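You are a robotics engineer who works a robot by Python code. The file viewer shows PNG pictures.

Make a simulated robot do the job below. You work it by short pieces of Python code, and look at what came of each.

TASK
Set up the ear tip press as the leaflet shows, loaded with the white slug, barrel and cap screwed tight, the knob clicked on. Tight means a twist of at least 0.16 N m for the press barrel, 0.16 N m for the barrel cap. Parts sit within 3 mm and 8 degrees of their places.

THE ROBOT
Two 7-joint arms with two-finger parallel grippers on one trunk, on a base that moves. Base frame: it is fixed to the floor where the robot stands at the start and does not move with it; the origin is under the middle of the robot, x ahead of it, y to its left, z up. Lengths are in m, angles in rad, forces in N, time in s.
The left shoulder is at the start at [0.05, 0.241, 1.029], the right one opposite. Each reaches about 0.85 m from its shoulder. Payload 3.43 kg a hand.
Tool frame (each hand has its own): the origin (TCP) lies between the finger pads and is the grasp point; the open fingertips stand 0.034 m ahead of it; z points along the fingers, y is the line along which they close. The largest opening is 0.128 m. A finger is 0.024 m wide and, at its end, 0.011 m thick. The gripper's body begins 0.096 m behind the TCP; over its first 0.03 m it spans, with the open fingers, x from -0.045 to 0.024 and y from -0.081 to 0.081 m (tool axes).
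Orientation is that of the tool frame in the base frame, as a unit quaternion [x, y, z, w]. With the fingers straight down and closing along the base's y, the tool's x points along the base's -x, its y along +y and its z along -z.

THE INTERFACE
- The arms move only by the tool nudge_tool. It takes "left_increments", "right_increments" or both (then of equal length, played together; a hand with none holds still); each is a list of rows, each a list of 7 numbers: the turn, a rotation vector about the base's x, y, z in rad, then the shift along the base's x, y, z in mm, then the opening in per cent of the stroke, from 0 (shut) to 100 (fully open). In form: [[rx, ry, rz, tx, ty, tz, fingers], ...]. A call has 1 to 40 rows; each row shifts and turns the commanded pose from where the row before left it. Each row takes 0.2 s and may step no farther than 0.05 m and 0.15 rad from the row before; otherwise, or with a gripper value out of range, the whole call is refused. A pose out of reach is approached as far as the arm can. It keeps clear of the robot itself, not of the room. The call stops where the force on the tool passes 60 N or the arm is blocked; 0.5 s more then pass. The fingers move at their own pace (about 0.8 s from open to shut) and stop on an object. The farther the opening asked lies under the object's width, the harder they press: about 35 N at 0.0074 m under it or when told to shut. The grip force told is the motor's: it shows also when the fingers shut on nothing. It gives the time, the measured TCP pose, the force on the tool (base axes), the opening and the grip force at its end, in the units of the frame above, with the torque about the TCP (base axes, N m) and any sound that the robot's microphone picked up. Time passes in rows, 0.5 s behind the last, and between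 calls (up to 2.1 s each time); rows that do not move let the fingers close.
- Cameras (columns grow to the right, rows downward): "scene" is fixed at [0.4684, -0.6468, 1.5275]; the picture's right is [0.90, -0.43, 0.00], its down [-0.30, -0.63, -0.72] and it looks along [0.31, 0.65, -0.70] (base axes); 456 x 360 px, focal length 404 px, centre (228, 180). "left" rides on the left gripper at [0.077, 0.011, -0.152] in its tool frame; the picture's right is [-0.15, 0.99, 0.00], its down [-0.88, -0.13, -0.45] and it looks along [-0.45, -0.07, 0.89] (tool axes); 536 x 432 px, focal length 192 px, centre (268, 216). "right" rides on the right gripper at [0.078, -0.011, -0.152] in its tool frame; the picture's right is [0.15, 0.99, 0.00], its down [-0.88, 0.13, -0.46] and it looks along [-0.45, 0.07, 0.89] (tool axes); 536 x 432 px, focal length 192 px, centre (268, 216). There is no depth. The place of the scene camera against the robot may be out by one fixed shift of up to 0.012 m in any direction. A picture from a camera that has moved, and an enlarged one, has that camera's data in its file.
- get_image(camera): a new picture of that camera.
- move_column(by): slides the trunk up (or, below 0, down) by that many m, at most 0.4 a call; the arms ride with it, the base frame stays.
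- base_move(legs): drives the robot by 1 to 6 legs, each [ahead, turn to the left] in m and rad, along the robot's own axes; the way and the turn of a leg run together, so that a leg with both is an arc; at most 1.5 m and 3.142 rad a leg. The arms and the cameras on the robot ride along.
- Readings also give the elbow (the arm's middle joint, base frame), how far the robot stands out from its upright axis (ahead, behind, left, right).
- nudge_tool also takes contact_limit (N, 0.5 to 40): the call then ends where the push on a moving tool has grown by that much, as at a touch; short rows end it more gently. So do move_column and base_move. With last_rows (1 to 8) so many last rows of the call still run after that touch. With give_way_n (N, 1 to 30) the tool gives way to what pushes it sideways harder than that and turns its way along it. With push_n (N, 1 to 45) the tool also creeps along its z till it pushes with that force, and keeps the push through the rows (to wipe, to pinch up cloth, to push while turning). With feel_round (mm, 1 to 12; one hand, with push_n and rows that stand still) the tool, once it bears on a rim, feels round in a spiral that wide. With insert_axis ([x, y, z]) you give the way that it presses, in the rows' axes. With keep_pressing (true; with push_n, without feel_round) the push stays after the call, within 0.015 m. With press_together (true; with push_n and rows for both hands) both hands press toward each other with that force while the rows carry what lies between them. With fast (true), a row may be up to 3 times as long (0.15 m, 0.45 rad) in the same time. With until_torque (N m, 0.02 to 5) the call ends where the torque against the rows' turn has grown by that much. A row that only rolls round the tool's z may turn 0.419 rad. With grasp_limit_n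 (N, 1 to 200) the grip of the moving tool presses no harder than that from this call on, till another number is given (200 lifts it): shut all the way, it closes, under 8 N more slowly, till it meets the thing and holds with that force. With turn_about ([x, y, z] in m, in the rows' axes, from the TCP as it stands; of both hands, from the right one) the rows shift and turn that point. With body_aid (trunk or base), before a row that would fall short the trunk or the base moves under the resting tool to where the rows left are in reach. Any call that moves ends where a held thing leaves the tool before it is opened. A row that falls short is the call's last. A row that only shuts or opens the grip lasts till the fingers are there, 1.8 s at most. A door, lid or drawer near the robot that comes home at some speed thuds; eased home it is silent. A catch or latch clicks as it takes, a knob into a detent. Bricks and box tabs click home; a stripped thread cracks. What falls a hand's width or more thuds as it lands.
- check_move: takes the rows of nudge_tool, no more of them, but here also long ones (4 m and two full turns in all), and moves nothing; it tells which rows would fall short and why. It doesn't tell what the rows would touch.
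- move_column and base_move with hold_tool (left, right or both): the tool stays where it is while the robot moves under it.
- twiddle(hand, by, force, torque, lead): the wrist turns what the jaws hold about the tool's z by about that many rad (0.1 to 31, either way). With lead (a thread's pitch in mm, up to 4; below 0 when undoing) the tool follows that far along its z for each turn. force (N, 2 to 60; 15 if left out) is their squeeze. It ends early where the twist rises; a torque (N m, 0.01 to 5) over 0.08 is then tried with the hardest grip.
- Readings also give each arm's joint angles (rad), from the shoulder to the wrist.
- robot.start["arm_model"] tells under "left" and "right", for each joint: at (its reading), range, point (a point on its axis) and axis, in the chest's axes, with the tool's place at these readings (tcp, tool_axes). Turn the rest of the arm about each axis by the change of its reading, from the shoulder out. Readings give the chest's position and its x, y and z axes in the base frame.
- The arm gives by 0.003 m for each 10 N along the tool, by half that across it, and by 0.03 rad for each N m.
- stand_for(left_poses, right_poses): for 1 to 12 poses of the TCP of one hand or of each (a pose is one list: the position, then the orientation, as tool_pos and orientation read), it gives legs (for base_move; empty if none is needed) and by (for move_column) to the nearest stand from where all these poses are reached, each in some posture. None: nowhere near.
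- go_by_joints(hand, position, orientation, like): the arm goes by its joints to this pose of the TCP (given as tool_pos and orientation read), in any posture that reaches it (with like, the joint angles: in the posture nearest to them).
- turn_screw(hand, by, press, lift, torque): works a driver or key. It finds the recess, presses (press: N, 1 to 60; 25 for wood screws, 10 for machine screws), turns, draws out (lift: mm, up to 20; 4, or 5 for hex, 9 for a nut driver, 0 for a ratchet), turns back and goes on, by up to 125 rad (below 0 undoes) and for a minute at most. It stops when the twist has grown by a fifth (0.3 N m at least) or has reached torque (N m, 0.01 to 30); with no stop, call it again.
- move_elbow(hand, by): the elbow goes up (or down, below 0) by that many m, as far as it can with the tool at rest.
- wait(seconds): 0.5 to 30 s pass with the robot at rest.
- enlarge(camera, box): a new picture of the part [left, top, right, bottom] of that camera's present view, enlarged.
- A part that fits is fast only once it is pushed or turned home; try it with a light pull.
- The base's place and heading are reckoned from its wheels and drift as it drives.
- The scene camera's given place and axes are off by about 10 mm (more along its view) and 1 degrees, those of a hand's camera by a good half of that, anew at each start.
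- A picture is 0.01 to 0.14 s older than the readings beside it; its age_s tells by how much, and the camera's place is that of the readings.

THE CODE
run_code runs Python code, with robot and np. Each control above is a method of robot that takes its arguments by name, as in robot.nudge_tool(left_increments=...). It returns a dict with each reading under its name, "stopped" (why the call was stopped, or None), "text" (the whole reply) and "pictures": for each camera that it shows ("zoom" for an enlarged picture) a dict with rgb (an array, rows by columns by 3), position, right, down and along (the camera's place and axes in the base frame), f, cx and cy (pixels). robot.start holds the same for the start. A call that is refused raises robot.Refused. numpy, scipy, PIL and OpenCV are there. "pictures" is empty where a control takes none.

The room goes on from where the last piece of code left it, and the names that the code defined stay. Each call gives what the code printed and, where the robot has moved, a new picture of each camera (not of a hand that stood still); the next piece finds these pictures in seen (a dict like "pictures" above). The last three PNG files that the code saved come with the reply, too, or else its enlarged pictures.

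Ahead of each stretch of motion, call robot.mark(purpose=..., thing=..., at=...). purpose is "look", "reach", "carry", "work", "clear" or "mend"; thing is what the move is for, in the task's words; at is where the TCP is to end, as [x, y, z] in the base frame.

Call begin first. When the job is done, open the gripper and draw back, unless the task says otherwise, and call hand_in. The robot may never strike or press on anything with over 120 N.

Request:
begin()

```text
The code runs in /workdir/runs/start0.
time_s: 0.0
left_tool_pos: [0.3664, 0.2455, 1.0225]
left_orientation: [0.0, 1.0, 0.0, 0.0]
left_force: [0.8, 0.0, -0.1]
left_moment: [0.01, -0.03, -0.06]
left_gripper_width: 0.1279
left_grip_force: 0.1
left_joint angles: [-0.332, 2.384, 0.766, 1.888, 2.375, -1.56, 0.768]
left_elbow: [0.1393, 0.444, 1.2454]
right_tool_pos: [0.4247, -0.1125, 1.0665]
right_orientation: [0.0, 1.0, 0.0, 0.0]
right_force: [-0.9, 1.1, 0.1]
right_moment: [0.0, -0.01, -0.01]
right_gripper_width: 0.1278
right_grip_force: 0.0
right_joint angles: [2.058, 0.433, -1.358, 1.454, -1.14, 2.011, -1.972]
right_elbow: [0.3015, -0.3542, 1.1651]
trunk travel left (down, up): [-0.2, 0.201]
robot x, y, heading: [-0.0013, 0.0006, 0.002]
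stands out: [0.471, 0.28, 0.518, 0.421]
chest position: [0.0008, -0.0004, 1.0297]
chest axes: [[1.0, 0.0, 0.0], [0.0, 1.0, 0.0], [0.0, 0.0, 1.0]]
at 0 s; pictures: scene, right, left
```

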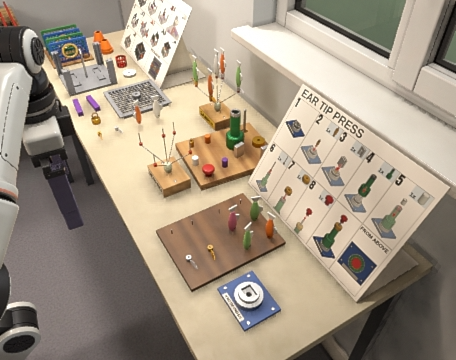

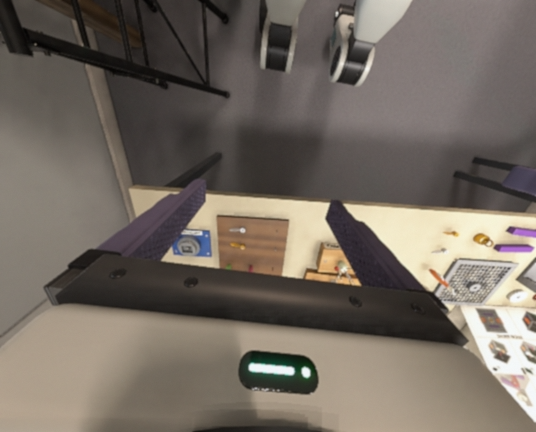

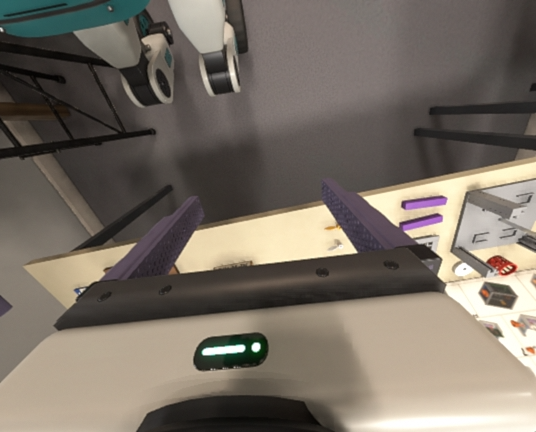

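```python
from PIL import Image
import cv2
def save(p,name,scale=1):
    im=Image.fromarray(p['rgb'])
    if scale!=1: im=im.resize((int(im.width*scale),int(im.height*scale)),Image.LANCZOS)
    im.save(name)
r=robot.enlarge(camera='scene',box=[245,80,450,305]); print(r['text']); Z1=r['pictures']['zoom']; save(Z1,'a.png',2)
r=robot.enlarge(camera='scene',box=[170,100,275,190]); Z2=r['pictures']['zoom']; save(Z2,'b.png',2)
r=robot.enlarge(camera='scene',box=[210,262,290,338]); Z3=r['pictures']['zoom']; save(Z3,'c.png',2)
print({k:v for k,v in Z1.items() if k!='rgb'}, Z1['rgb'].shape)
print(robot.start.keys())
print(robot.start['arm_model'])
```

```text
1.60 times; it has an f, cx and cy of its own
{'position': array([ 0.4684, -0.6468,  1.5275]), 'right': array([ 0.9023, -0.4312,  0.    ]), 'down': array([-0.3006, -0.6291, -0.7169]), 'along': array([ 0.3091,  0.6468, -0.6972]), 'f': 646.3, 'cx': 91.2, 'cy': 160.0, 'age_s': 0.091} (360, 456, 3)
dict_keys(['stopped', 'text', 'time_s', 'left_tool_pos', 'left_orientation', 'left_force', 'left_moment', 'left_gripper_width', 'left_grip_force', 'left_joint angles', 'left_elbow', 'right_tool_pos', 'right_orientation', 'right_force', 'right_moment', 'right_gripper_width', 'right_grip_force', 'right_joint angles', 'right_elbow', 'trunk travel left (down, up)', 'robot x, y, heading', 'stands out', 'chest position', 'chest axes', 'pictures', 'arm_model'])
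{'left': {'at': [-0.33161, 2.38464, 0.7669, 1.88932, 2.37452, -1.56032, 0.76882], 'range': [[-1.15192, 2.96706], [-0.40143, 2.56563], [-2.56563, 2.56563], [0.03491, 2.51327], [-2.86234, 2.86234], [-2.00713, 2.00713], [-3.00197, 3.00197]], 'point': [[0.05, 0.1767, 0.0], [0.05, 0.2411, 0.0], [0.072, 0.305, 0.0639], [0.1401, 0.4439, 0.2174], [0.2189, 0.3872, 0.2309], [0.3658, 0.2456, 0.2288], [0.3658, 0.2456, 0.1738]], 'axis': [[0.0, -1.0, 0.0], [0.9455, 0.0, -0.3256], [-0.2367, -0.6867, -0.6874], [0.4952, 0.5235, -0.6934], [-0.7198, 0.6941, 0.01], [-0.6941, -0.7198, -0.0008], [-0.001, -0.0001, 1.0]], 'slides': [False, False, False, False, False, False, False], 'tcp': [0.366, 0.2456, -0.0072], 'tool_axes': [[-1.0, -0.0015, -0.001], [-0.0015, 1.0, 0.0001], [0.001, 0.0001, -1.0]]}, 'right': {'at': [2.05809, 0.43214, -1.35787, 1.45473, -1.13953, 2.00992, -1.97257], 'range': [[-1.15192, 2.96706], [-0.40143, 2.56563], [-2.56563, 2.56563], [0.03491, 2.51327], [-2.86234, 2.86234], [-2.00713, 2.00713], [-3.00197, 3.00197]], 'point': [[0.05, -0.1768, 0.0], [0.05, -0.2412, 0.0], [0.1246, -0.2801, 0.0395], [0.304, -0.3532, 0.1394], [0.3533, -0.2836, 0.1878], [0.4255, -0.1137, 0.2745], [0.4255, -0.1137, 0.2195]], 'axis': [[0.0, -1.0, 0.0], [0.4682, 0.0, -0.8836], [0.8024, -0.4187, 0.4252], [-0.5358, -0.1918, 0.8222], [0.354, 0.8331, 0.425], [-0.9204, 0.3911, -0.0001], [0.0, -0.0002, -1.0]], 'slides': [False, False, False, False, False, False, False], 'tcp': [0.4255, -0.1137, 0.0385], 'tool_axes': [[-1.0, 0.0, 0.0], [0.0, 1.0, -0.0002], [0.0, -0.0002, -1.0]]}}
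at 0 s; pictures: a.png, b.png, c.png
```

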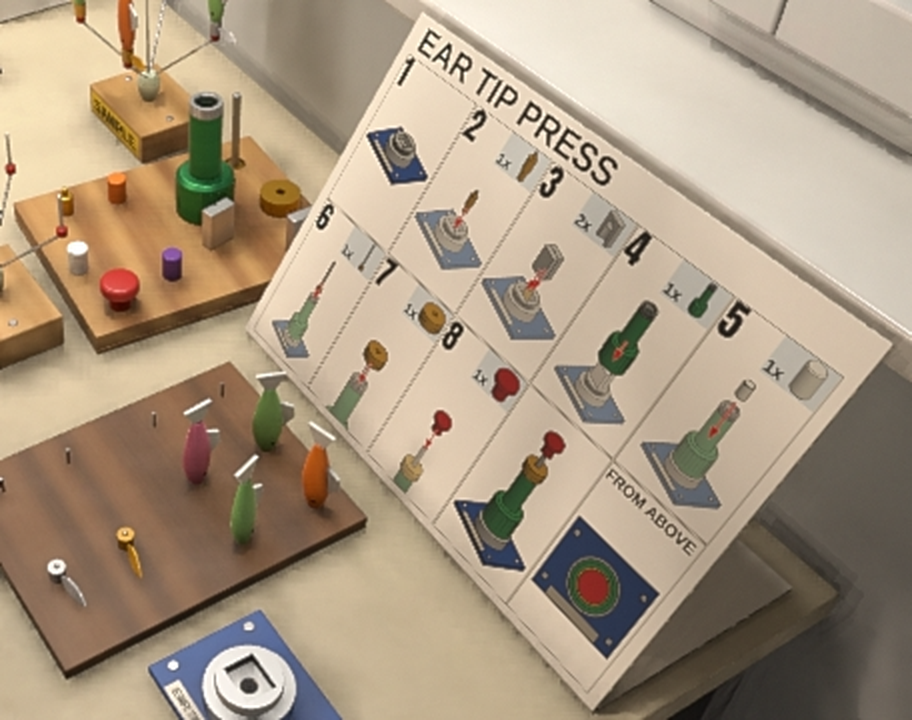

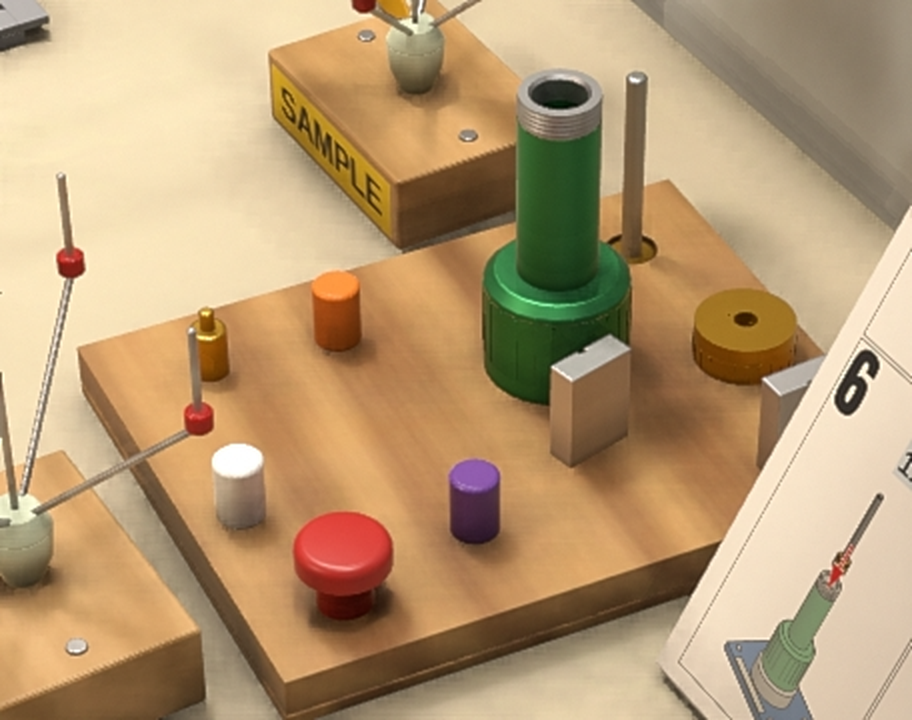

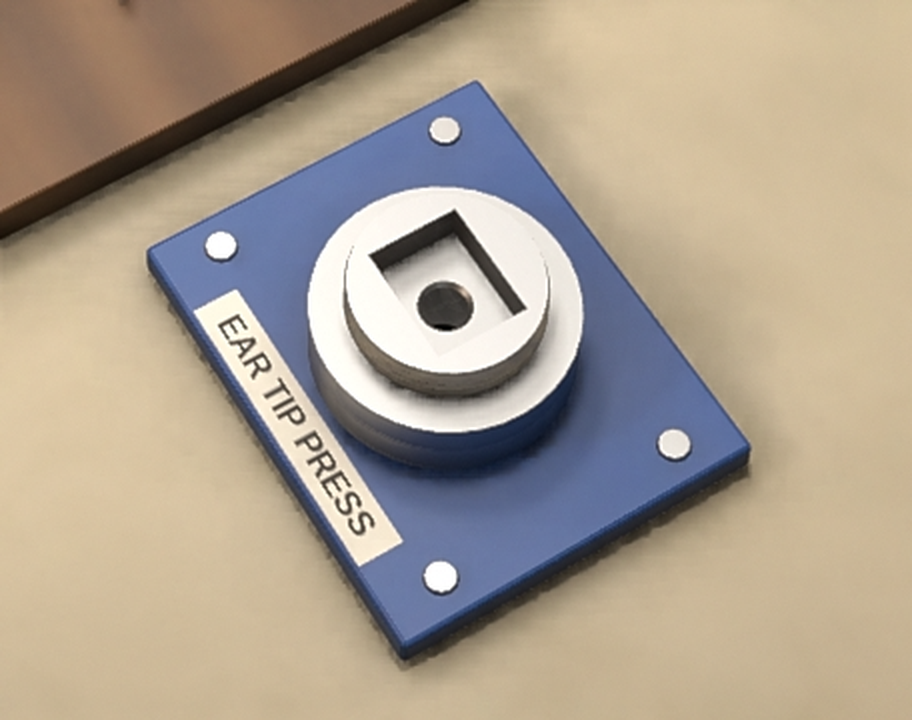

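```python
def Zm(cam,box,name=None,s=2):
    p=robot.enlarge(camera=cam,box=box)['pictures']['zoom']
    if name: save(p,name,s)
    return p
P1=Zm('scene',[280,100,350,160],'a.png'); P2=Zm('scene',[305,135,381,195],'b.png'); P3=Zm('scene',[340,165,420,245],'c.png')
```

```text
at 0 s; pictures: a.png, b.png, c.png
```

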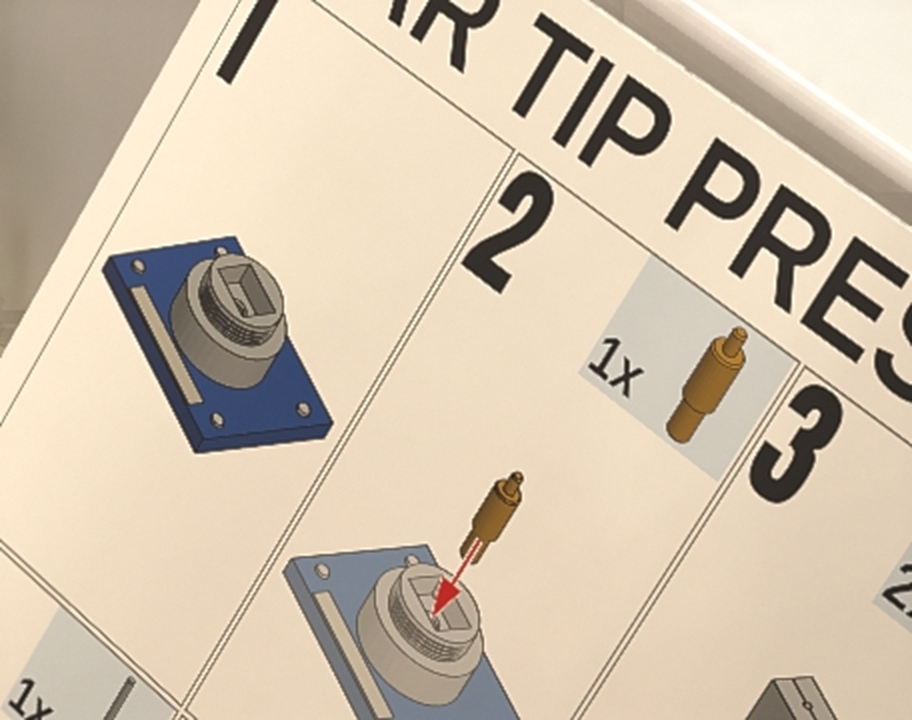

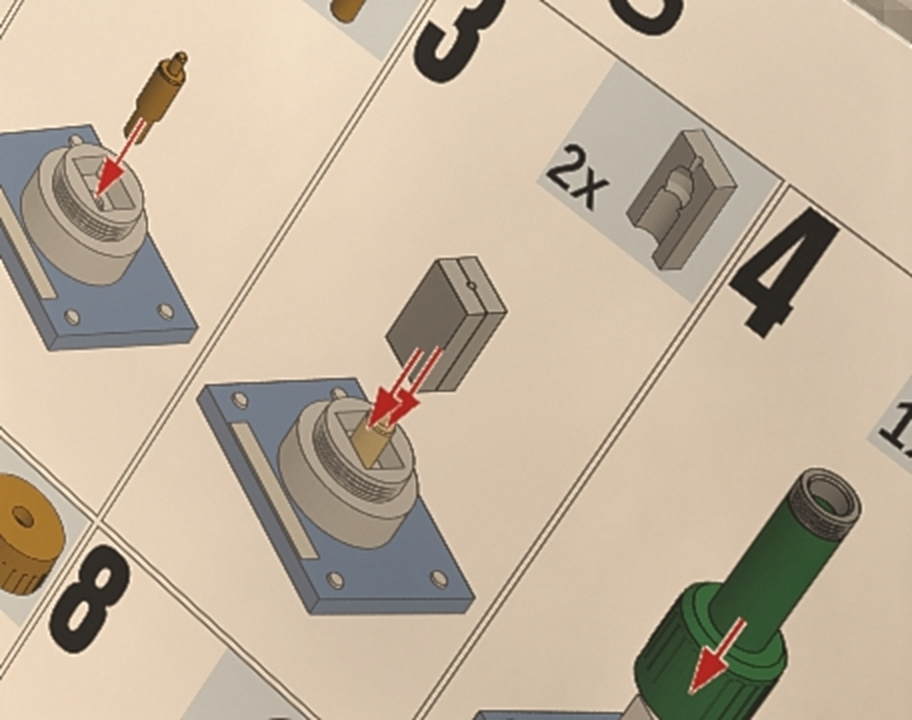

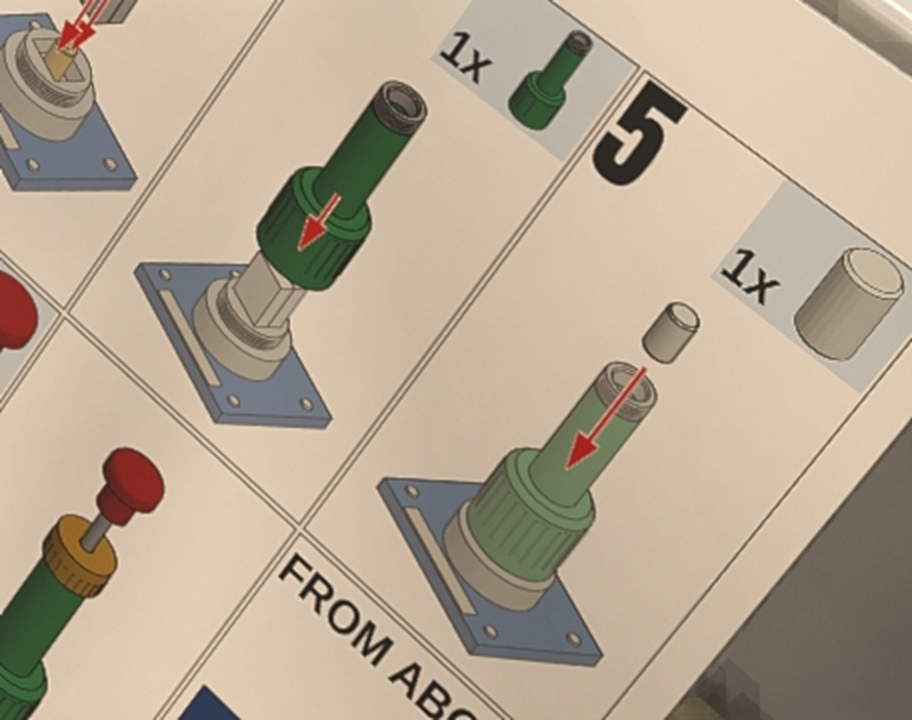

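```python
P1=Zm('scene',[246,142,316,205],'a.png'); P2=Zm('scene',[270,165,345,240],'b.png'); P3=Zm('scene',[305,205,400,295],'c.png')
```

```text
at 0 s; pictures: a.png, b.png, c.png
```

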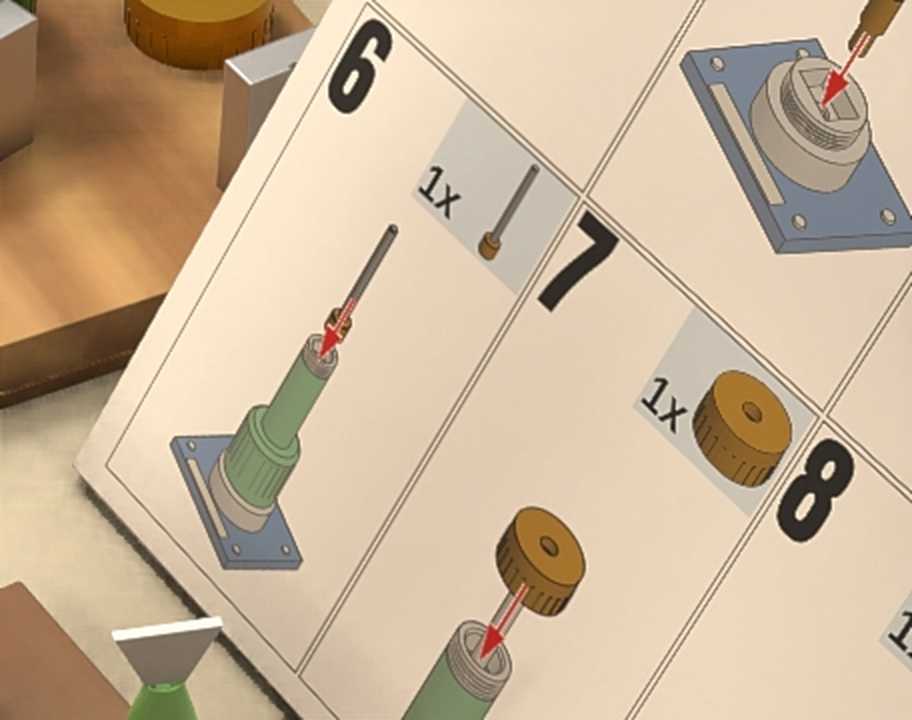

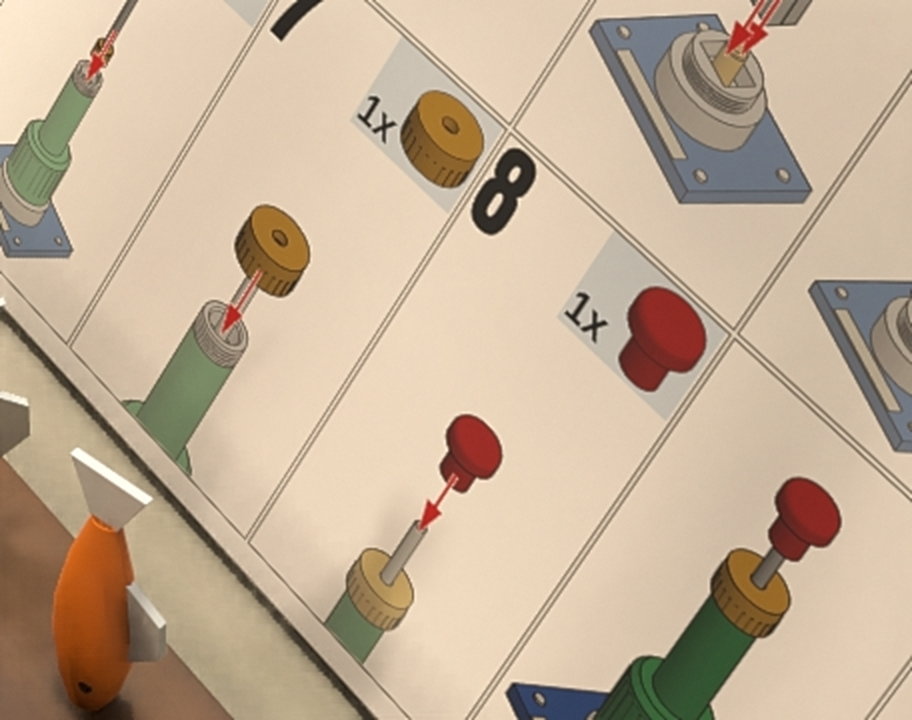

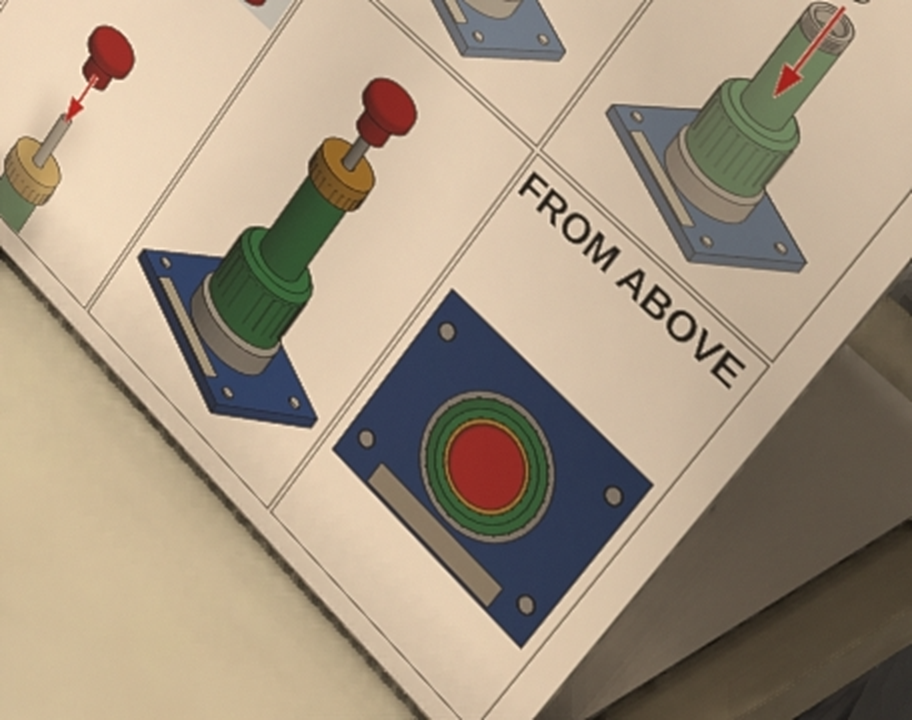

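```python
def ray(p,u,v):
    d=p['along']+p['right']*(u-p['cx'])/p['f']+p['down']*(v-p['cy'])/p['f']
    return np.array(p['position']),d/np.linalg.norm(d)
def onz(p,u,v,z):
    o,d=ray(p,u,v); return o+d*(z-o[2])/d[2]
def proj(p,X):
    q=np.array(X)-p['position']; z=q@p['along']
    return np.array([p['cx']+p['f']*(q@p['right'])/z,p['cy']+p['f']*(q@p['down'])/z])
def tri(*rs):
    A=np.zeros((3,3));b=np.zeros(3)
    for o,d in rs:
        M=np.eye(3)-np.outer(d,d);A+=M;b+=M@o
    X=np.linalg.solve(A,b)
    return X,[float(np.linalg.norm((np.eye(3)-np.outer(d,d))@(X-o))) for o,d in rs]
R1=Zm('right',[160,205,250,277],'a.png'); R2=Zm('right',[290,222,380,294],'b.png'); L1=Zm('left',[160,215,360,300],'c.png')
for p in (R1,R2,L1): print({k:v for k,v in p.items() if k!='rgb'},p['rgb'].shape)
```

```text
{'position': array([ 0.3455, -0.1251,  1.2182]), 'right': array([-1.471e-01,  9.891e-01, -4.000e-04]), 'down': array([0.8798, 0.131 , 0.4568]), 'along': array([ 0.4519,  0.0669, -0.8895]), 'f': 1143.8, 'cx': 643.2, 'cy': 67.1, 'age_s': 0.11} (432, 536, 3)
{'position': array([ 0.3455, -0.1251,  1.2182]), 'right': array([-1.471e-01,  9.891e-01, -4.000e-04]), 'down': array([0.8798, 0.131 , 0.4568]), 'along': array([ 0.4519,  0.0669, -0.8895]), 'f': 1143.8, 'cx': -131.0, 'cy': -34.1, 'age_s': 0.11} (432, 536, 3)
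{'position': array([0.2887, 0.2571, 1.1736]), 'right': array([1.439e-01, 9.895e-01, 6.000e-04]), 'down': array([ 0.8806, -0.1283,  0.4562]), 'along': array([ 0.4516, -0.0651, -0.8899]), 'f': 514.7, 'cx': 289.4, 'cy': 104.8, 'age_s': 0.113} (432, 536, 3)
at 0 s; pictures: a.png, b.png, c.png
```

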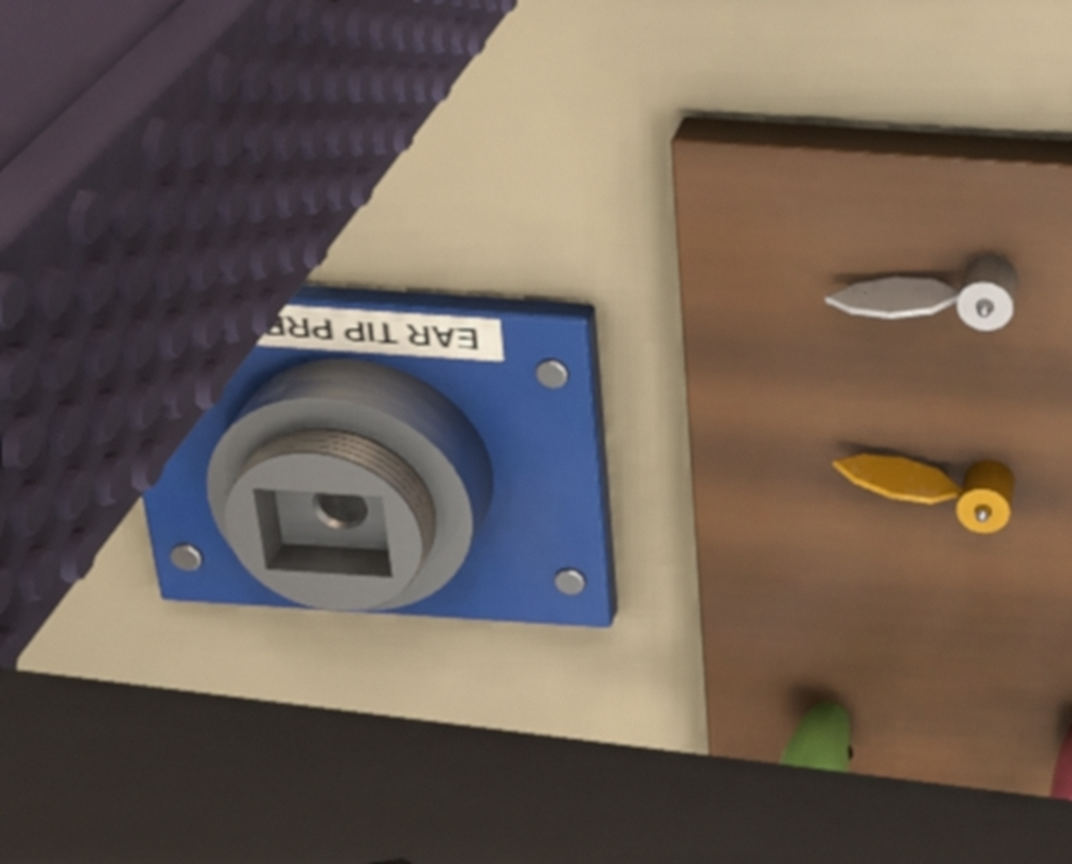

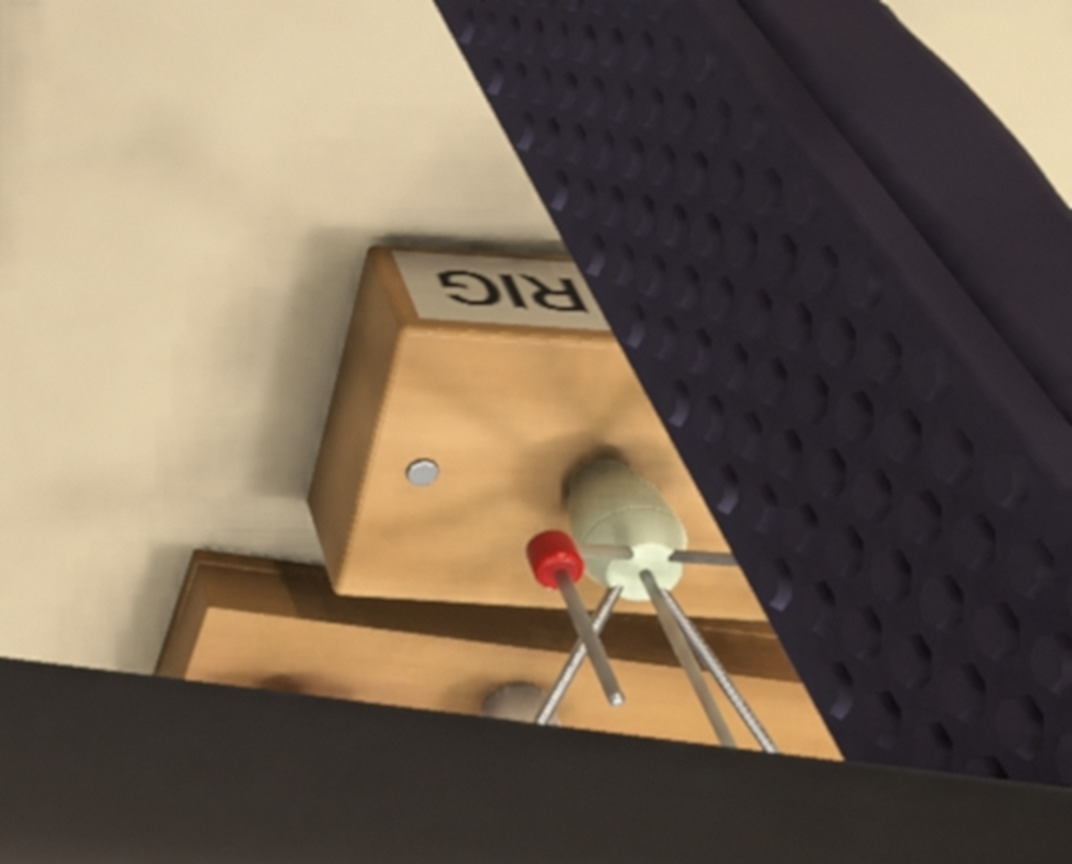

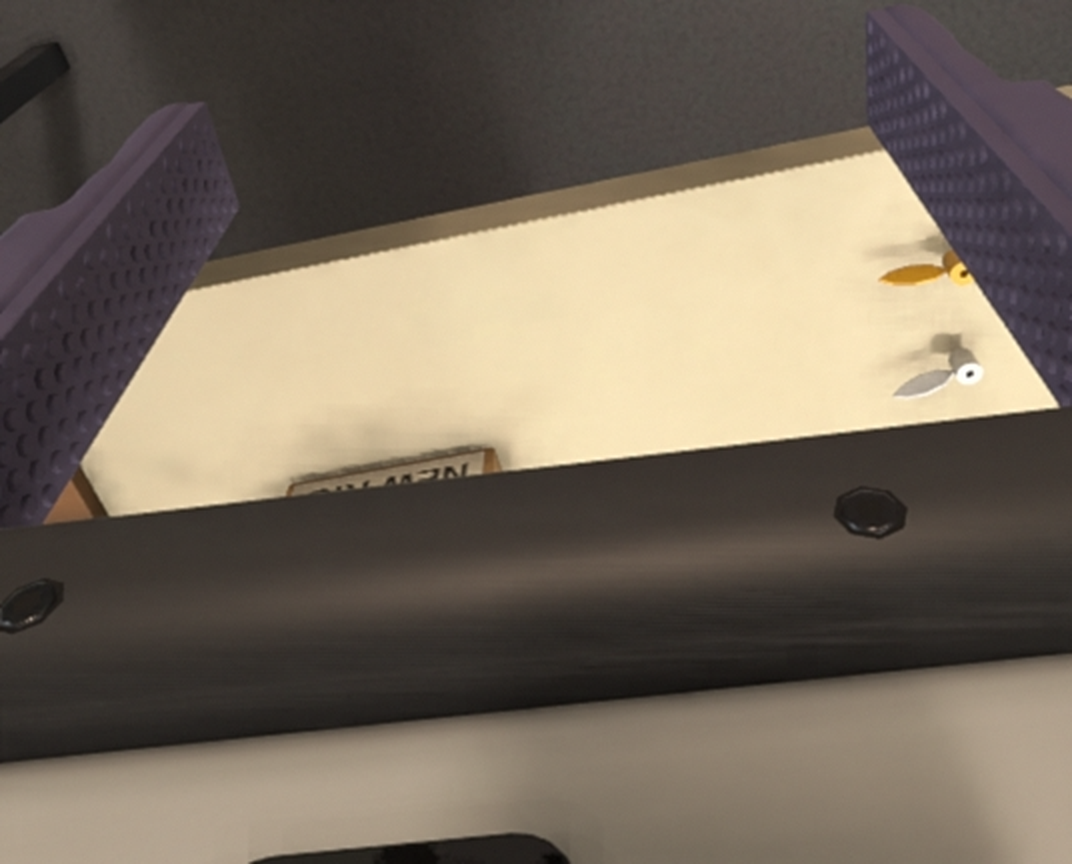

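```python
np.set_printoptions(precision=4,suppress=True,linewidth=150)
def r2(p,u,v,s=2): return ray(p,u/s,v/s)
pairs={'A':((221,245),(552,373)),'B':((444,130),(569,581)),'C':((674,444),(186,557)),
'nl':((369,256),(383,496)),'fl':((456,210),(391,576)),'fr':((526,308),(266,569)),'nr':((440,357),(253,489)),
'plate_nl':((149,249),(593,316)),'plate_fl':((478,82),(611,625)),'plate_fr':((749,446),(162,598))}
for k,(a,b) in pairs.items():
    print(k,tri(r2(Z3,*a),r2(R1,*b)))
print('board nr top', tri(r2(Z2,286,683),r2(R2,210,607)))
print('rig screw',tri(r2(Z2,77,647),r2(R2,422,471)))
print('rig red',tri(r2(Z2,199,417),r2(R2,555,559)))
print('rig tip',tri(r2(Z2,192,331),r2(R2,616,699)))
```

```text
A (array([ 0.652 , -0.2461,  0.7855]), [0.00247857734773136, 0.002478577347731513])
B (array([ 0.7094, -0.2419,  0.7865]), [0.0021106414197915716, 0.002110641419791441])
C (array([ 0.7163, -0.3305,  0.787 ]), [0.003203058691604297, 0.003203058691604327])
nl (array([ 0.6725, -0.2756,  0.8104]), [0.002700522637940608, 0.0027005226379406724])
fl (array([ 0.6939, -0.2742,  0.8111]), [0.0027406857981590736, 0.0027406857981590823])
fr (array([ 0.6958, -0.3013,  0.8117]), [0.00299831038667364, 0.0029983103866734655])
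nr (array([ 0.6746, -0.3032,  0.8111]), [0.0030404216549364074, 0.0030404216549366004])
plate_nl (array([ 0.6382, -0.2382,  0.7816]), [0.0026102973450110914, 0.002610297345011055])
plate_fl (array([ 0.7232, -0.2326,  0.7839]), [0.001916348667185575, 0.0019163486671856845])
plate_fr (array([ 0.7304, -0.3374,  0.7862]), [0.0033270021341659938, 0.003327002134165944])
board nr top (array([0.7241, 0.0463, 0.7959]), [0.0022867758010246876, 0.002286775801024522])
rig screw (array([0.6663, 0.0796, 0.8073]), [0.0024374333324528622, 0.002437433332452796])
rig red (array([0.727 , 0.1484, 0.7953]), [0.02403851173761323, 0.024038511737613132])
rig tip (array([0.731 , 0.1517, 0.8328]), [0.020659861400390358, 0.020659861400390243])
at 0 s; pictures: none, as the robot has not moved
```

```python
S0=robot.get_image(camera='scene')['pictures']['scene']
def height(p,X,u,v):
    o,d=ray(p,u,v); t=((X[:2]-o[:2])@d[:2])/(d[:2]@d[:2]); return (o+t*d)
zb=0.796
for k,(b,t,w) in {'pin':((212,368),(206,312),33),'white':((240,511),(238,461),50),'orange':((338,335),(336,285),48),'purple':((475,526),(474,476),50),'knob':((346,598),(343,540),99),'barrel':((557,352),(560,92),147),'rod':((633,248),(637,76),20),'cap':((745,350),(745,319),103),'m1a':((573,465),(573,384),0),'m1b':((629,435),(630,349),0),'m1c':((552,443),(551,368),0),'m2c':((759,458),(761,378),0)}.items():
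    X=onz(Z2,b[0]/2,b[1]/2,zb); T=height(Z2,X,t[0]/2,t[1]/2)
    print(k,X,T,'h',round(T[2]-zb,4),'w',round(w/2/Z2['f']*((T-Z2['position'])@Z2['along']),4))
zt=0.778
for k,uv in {'leaf bl':(247,333),'leaf br':(594,708),'table corner':(838,592)}.items(): print(k,onz(Z1,uv[0]/2,uv[1]/2,zt))
for uv in [(213,359),(150,250),(100,178),(70,125)]: print('edge',onz(S0,*uv,zt))
for uv in [(79,348),(668,181),(286,683)]: print('board',onz(Z2,uv[0]/2,uv[1]/2,zb))
Z4=Zm('scene',[135,100,215,200],'a.png')
Z5=Zm('scene',[185,40,275,130],'b.png')
Z6=Zm('scene',[150,185,290,295],'c.png')
```

```text
pin [0.7601 0.2011 0.796 ] [0.7596 0.2013 0.8213] h 0.0253 w 0.0115
white [0.7403 0.1263 0.796 ] [0.7408 0.1261 0.8184] h 0.0224 w 0.0167
orange [0.808  0.1989 0.796 ] [0.808  0.1988 0.8187] h 0.0227 w 0.017
purple [0.8089 0.0852 0.796 ] [0.8087 0.0852 0.8184] h 0.0224 w 0.0166
knob [0.7555 0.0716 0.796 ] [0.7554 0.0716 0.8219] h 0.0259 w 0.032
barrel [0.8748 0.1563 0.796 ] [0.8744 0.1564 0.9073] h 0.1113 w 0.049
rod [0.9272 0.1987 0.796 ] [0.9265 0.1991 0.8721] h 0.0761 w 0.0071
cap [0.9359 0.1283 0.796 ] [0.9353 0.1287 0.81  ] h 0.014 w 0.0365
m1a [0.8526 0.0989 0.796 ] [0.8521 0.0991 0.8321] h 0.0361 w 0.0
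m1b [0.8772 0.1047 0.796 ] [0.8765 0.105  0.8343] h 0.0383 w 0.0
m1c [0.8512 0.1124 0.796 ] [0.8505 0.1127 0.8295] h 0.0335 w 0.0
m2c [0.912  0.0745 0.796 ] [0.9109 0.0752 0.8315] h 0.0355 w 0.0
leaf bl [0.842  0.0117 0.778 ]
leaf br [ 0.8842 -0.3834  0.778 ]
table corner [ 1.0901 -0.3854  0.778 ]
edge [ 0.5735 -0.3632  0.778 ]
edge [ 0.5439 -0.0802  0.778 ]
edge [0.495  0.2031 0.778 ]
edge [0.4647 0.4797 0.778 ]
board [0.7214 0.2321 0.796 ]
board [0.9583 0.2301 0.796 ]
board [0.7223 0.0436 0.796 ]
at 0 s; pictures: a.png, b.png, c.png
```

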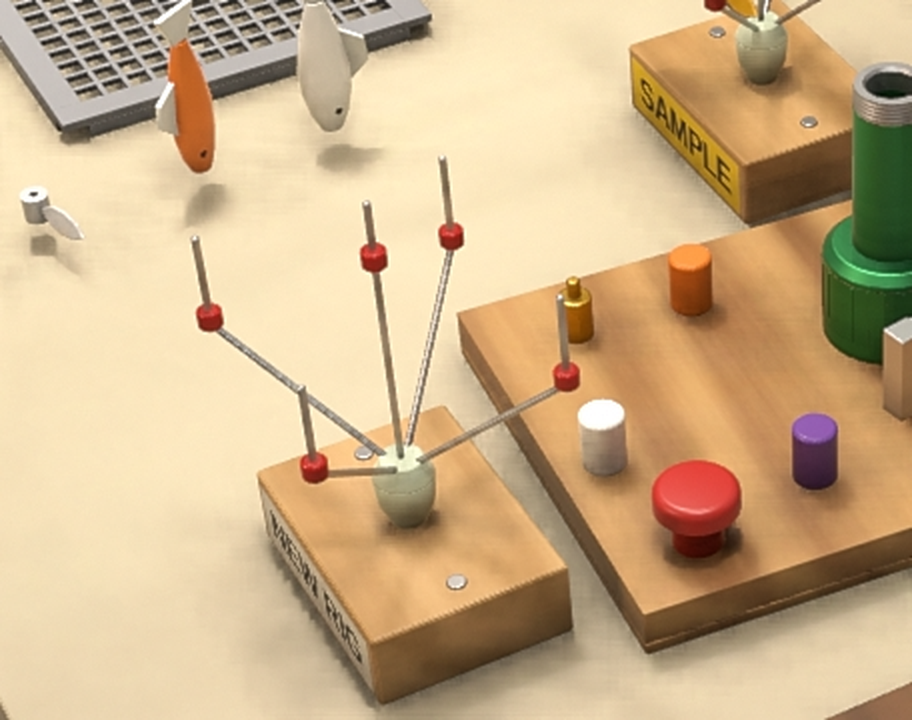

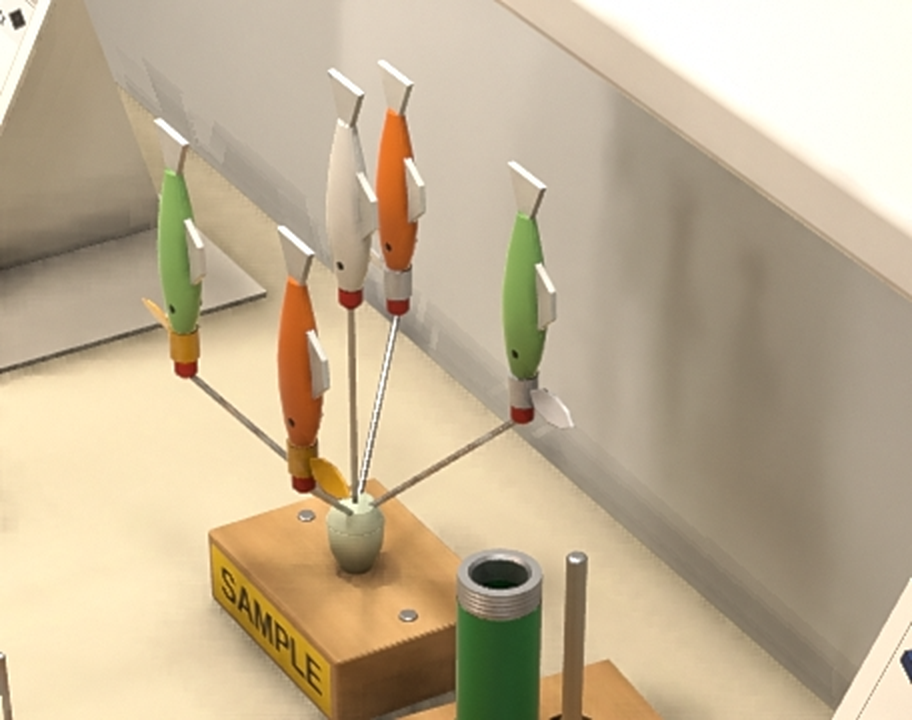

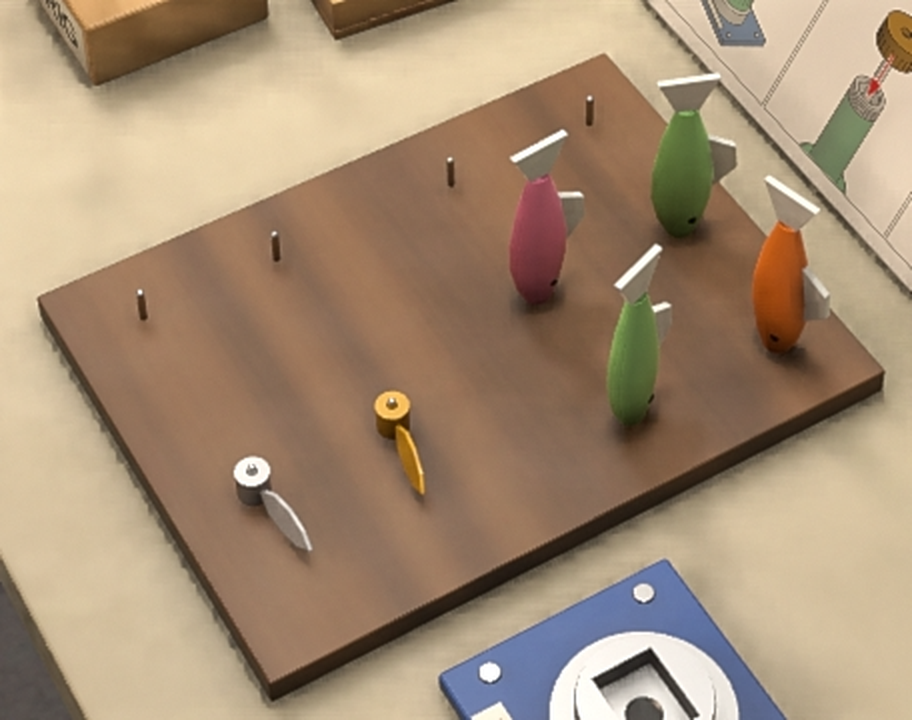

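```python
from scipy.optimize import least_squares
from scipy.spatial.transform import Rotation as Rot
bl=onz(Z1,247/2,333/2,zt); br=onz(Z1,594/2,708/2,zt)
e=(br-bl)/np.linalg.norm(br-bl)
for nm,uv,b in (('tl',(424,12),bl),('tr',(893,341),br)):
    o,d=r2(Z1,*uv); t=((b-o)@e)/(d@e); print(nm,o+t*d)
sp=robot.start['pictures']
for uv in [(131,188),(300,199),(536,215)]: print('edgeR',onz(sp['right'],*uv,zt))
for uv in [(25,265),(260,219),(536,160)]: print('edgeL',onz(sp['left'],*uv,zt))
print('rig near arm',tri(r2(Z4,314,467),r2(R2,555,559)),tri(r2(Z4,302,388),r2(R2,616,699)))
hub=onz(Z4,406/2,515/2,0.807); print('hub',hub,height(Z4,hub,367/2,203/2))
hub2=onz(Z5,356/2,565/2,0.807); print('hub2',hub2,height(Z5,hub2,345/2,80/2))
for k,(b,t) in {'o':((780,343),(790,195)),'g':((630,415),(638,268)),'g2':((680,226),(690,80)),'p':((537,295),(540,145))}.items():
    X=onz(Z6,b[0]/2,b[1]/2,0.786); print(k,X,height(Z6,X,t[0]/2,t[1]/2))
def Q(yaw): # tool down, turned by yaw about base z from the start orientation
    return (Rot.from_rotvec([0,0,yaw])*Rot.from_quat([0,1,0,0])).as_quat().tolist()
poses=[[0.76,0.2,0.835]+Q(0),[0.684,-0.289,0.84]+Q(0.07),[0.684,-0.289,1.07]+Q(0.07),[0.863,0.107,0.85]+Q(-1.35),[0.925,0.07,0.85]+Q(-1.35),[0.927,0.199,0.89]+Q(0),[0.936,0.128,0.835]+Q(0),[0.875,0.156,1.05]+Q(0)]
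print(robot.stand_for(left_poses=poses)['text'])
print(robot.stand_for(right_poses=poses)['text'])
```

```text
tl [0.9853 0.027  1.0322]
tr [ 1.0264 -0.3682  1.0332]
edgeR [ 0.5429 -0.428   0.778 ]
edgeR [ 0.5109 -0.0209  0.778 ]
edgeR [0.4649 0.5882 0.778 ]
edgeL [ 0.5412 -0.4324  0.778 ]
edgeL [0.4945 0.2086 0.778 ]
edgeL [0.4418 0.7807 0.778 ]
rig near arm (array([0.6205, 0.0703, 0.8874]), [0.0020965782114099373, 0.0020965782114100717]) (array([0.6208, 0.0699, 0.922 ]), [0.0022557475711904333, 0.002255747571190094])
hub [0.6601 0.1179 0.807 ] [0.6617 0.1175 0.9473]
hub2 [0.8917 0.3147 0.807 ] [0.8915 0.3147 1.0071]
o [ 0.8021 -0.1708  0.786 ] [ 0.8002 -0.1695  0.865 ]
g [ 0.7401 -0.1756  0.786 ] [ 0.7401 -0.1756  0.8654]
g2 [ 0.7957 -0.1082  0.786 ] [ 0.7957 -0.1081  0.864 ]
p [ 0.7342 -0.1145  0.786 ] [ 0.7346 -0.1147  0.8662]
legs: [[0.225, 0.0], [0.0, -1.047]]
by: 0.1
legs: [[0.0, 0.644], [0.375, 0.0], [0.0, -0.12]]
by: 0.1
at 0 s; pictures: scene
```

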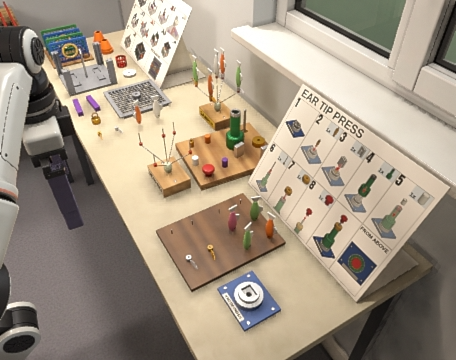

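```python
a=Zm('right',[0,0,400,230],'a.png'); b=Zm('left',[0,0,300,260],'b.png'); c=Zm('scene',[0,0,150,360],'c.png')
for uv in [(228,93),(168,85),(130,205),(80,70),(220,156),(455,173)]: print(uv,onz(sp['right'],*uv,0))
print(tri(ray(sp['right'],275,70),ray(sp['left'],150,104)))
print(tri(ray(sp['right'],350,84),ray(sp['left'],222,94)))
```

```text
(228, 93) [ 0.2622 -0.3549  0.    ]
(168, 85) [ 0.273  -0.6702  0.    ]
(130, 205) [ 1.0205 -0.9917  0.    ]
(80, 70) [ 0.2738 -1.1111  0.    ]
(220, 156) [ 0.5979 -0.3861  0.    ]
(455, 173) [0.4827 1.1033 0.    ]
(array([ 0.1989, -0.1235,  0.4357]), [0.006012326536934867, 0.006012326536934877])
(array([0.2068, 0.1249, 0.4637]), [0.0036099339750173217, 0.0036099339750173096])
at 0 s; pictures: a.png, b.png, c.png
```

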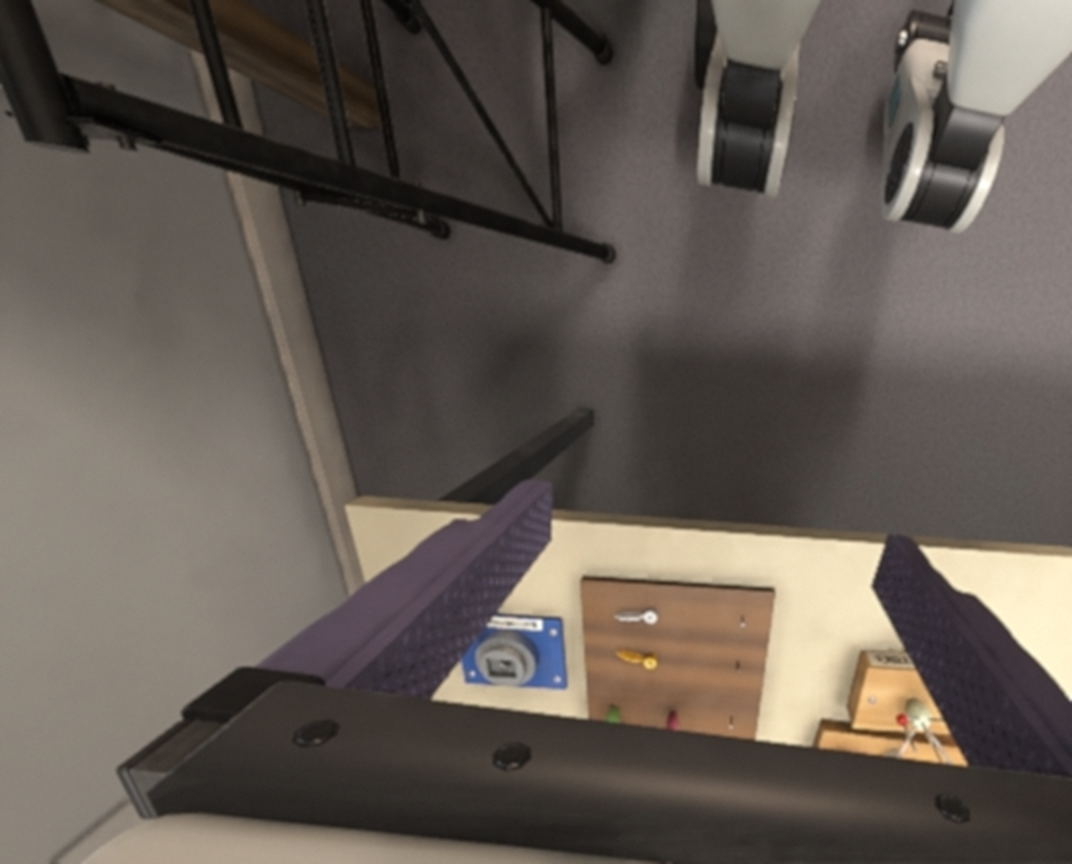

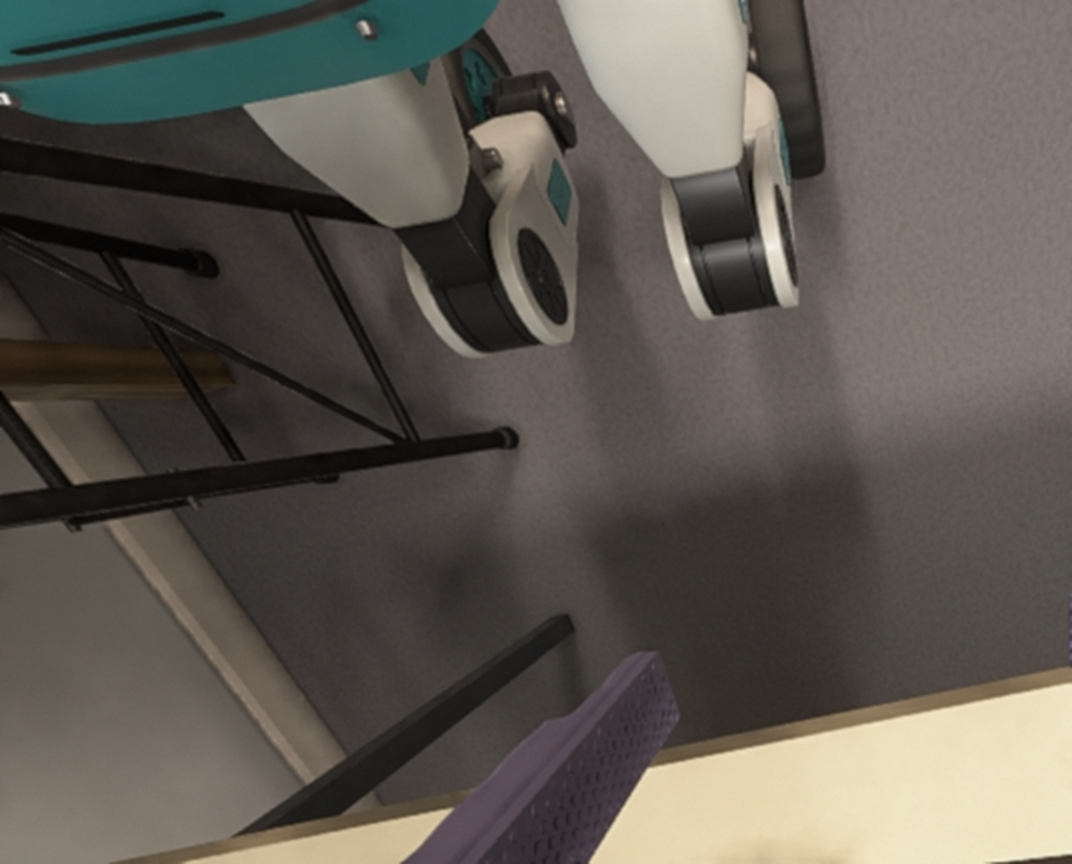

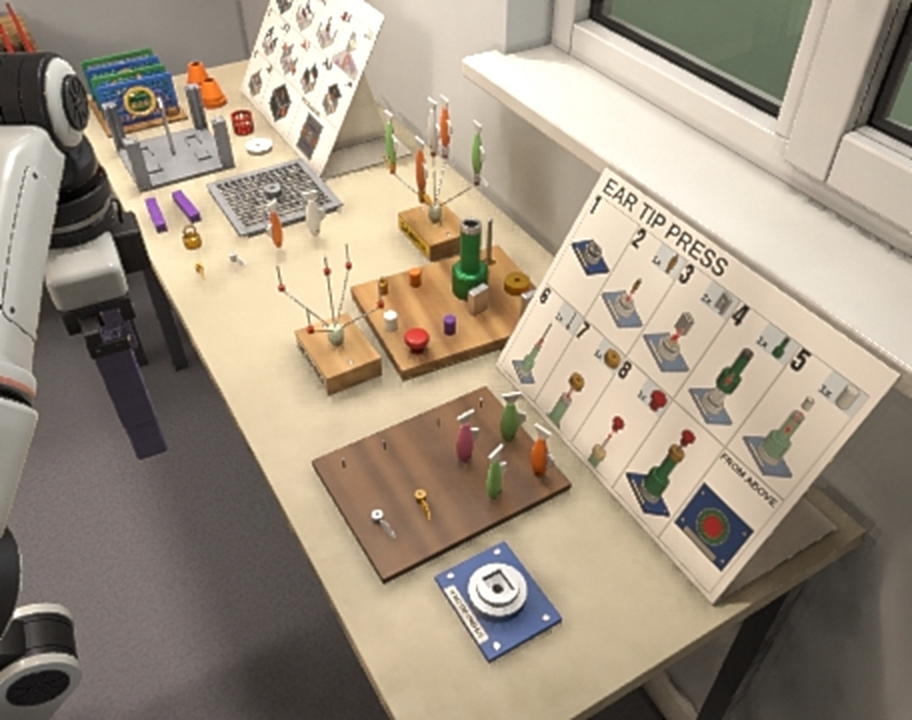

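```python
print('foot',tri(r2(a,610,254),r2(b,512,437)))
print('rung1',tri(r2(a,555,232),r2(b,410,445)))
print('foot2',tri(r2(a,605,52),r2(b,210,263)))
o1,d1=r2(b,512,437); _,d2=r2(b,0,507); n=np.cross(d1,d2)
for uv in [(555,238),(400,190),(232,140),(70,100),(50,140),(10,20)]:
    o,d=r2(a,*uv); t=((o1-o)@n)/(d@n); print(uv,o+t*d)
for uv in [(350,60)]: pass
for uv in [(80,70),(130,205)]: print(onz(sp['right'],*uv,0))
Zm('right',[0,0,160,130],'a.png');Zm('left',[0,40,140,200],'b.png')
```

```text
foot (array([ 0.2713, -0.3431,  0.0731]), [0.0039933397254430965, 0.003993339725443085])
rung1 (array([ 0.2634, -0.4043,  0.2223]), [0.0038021059180200984, 0.0038021059180200537])
foot2 (array([ 0.1306, -0.2661,  0.5518]), [0.010079702032374184, 0.010079702032374144])
(555, 238) [ 0.2649 -0.4455  0.073 ]
(400, 190) [ 0.2644 -0.5541  0.3952]
(232, 140) [ 0.2637 -0.6284  0.5608]
(70, 100) [ 0.2617 -0.7267  0.6104]
(50, 140) [ 0.2411 -1.4208 -0.0285]
(10, 20) [ 0.269  -0.4906  0.8657]
[ 0.2738 -1.1111  0.    ]
[ 1.0205 -0.9917  0.    ]
at 0 s; pictures: a.png, b.png
```

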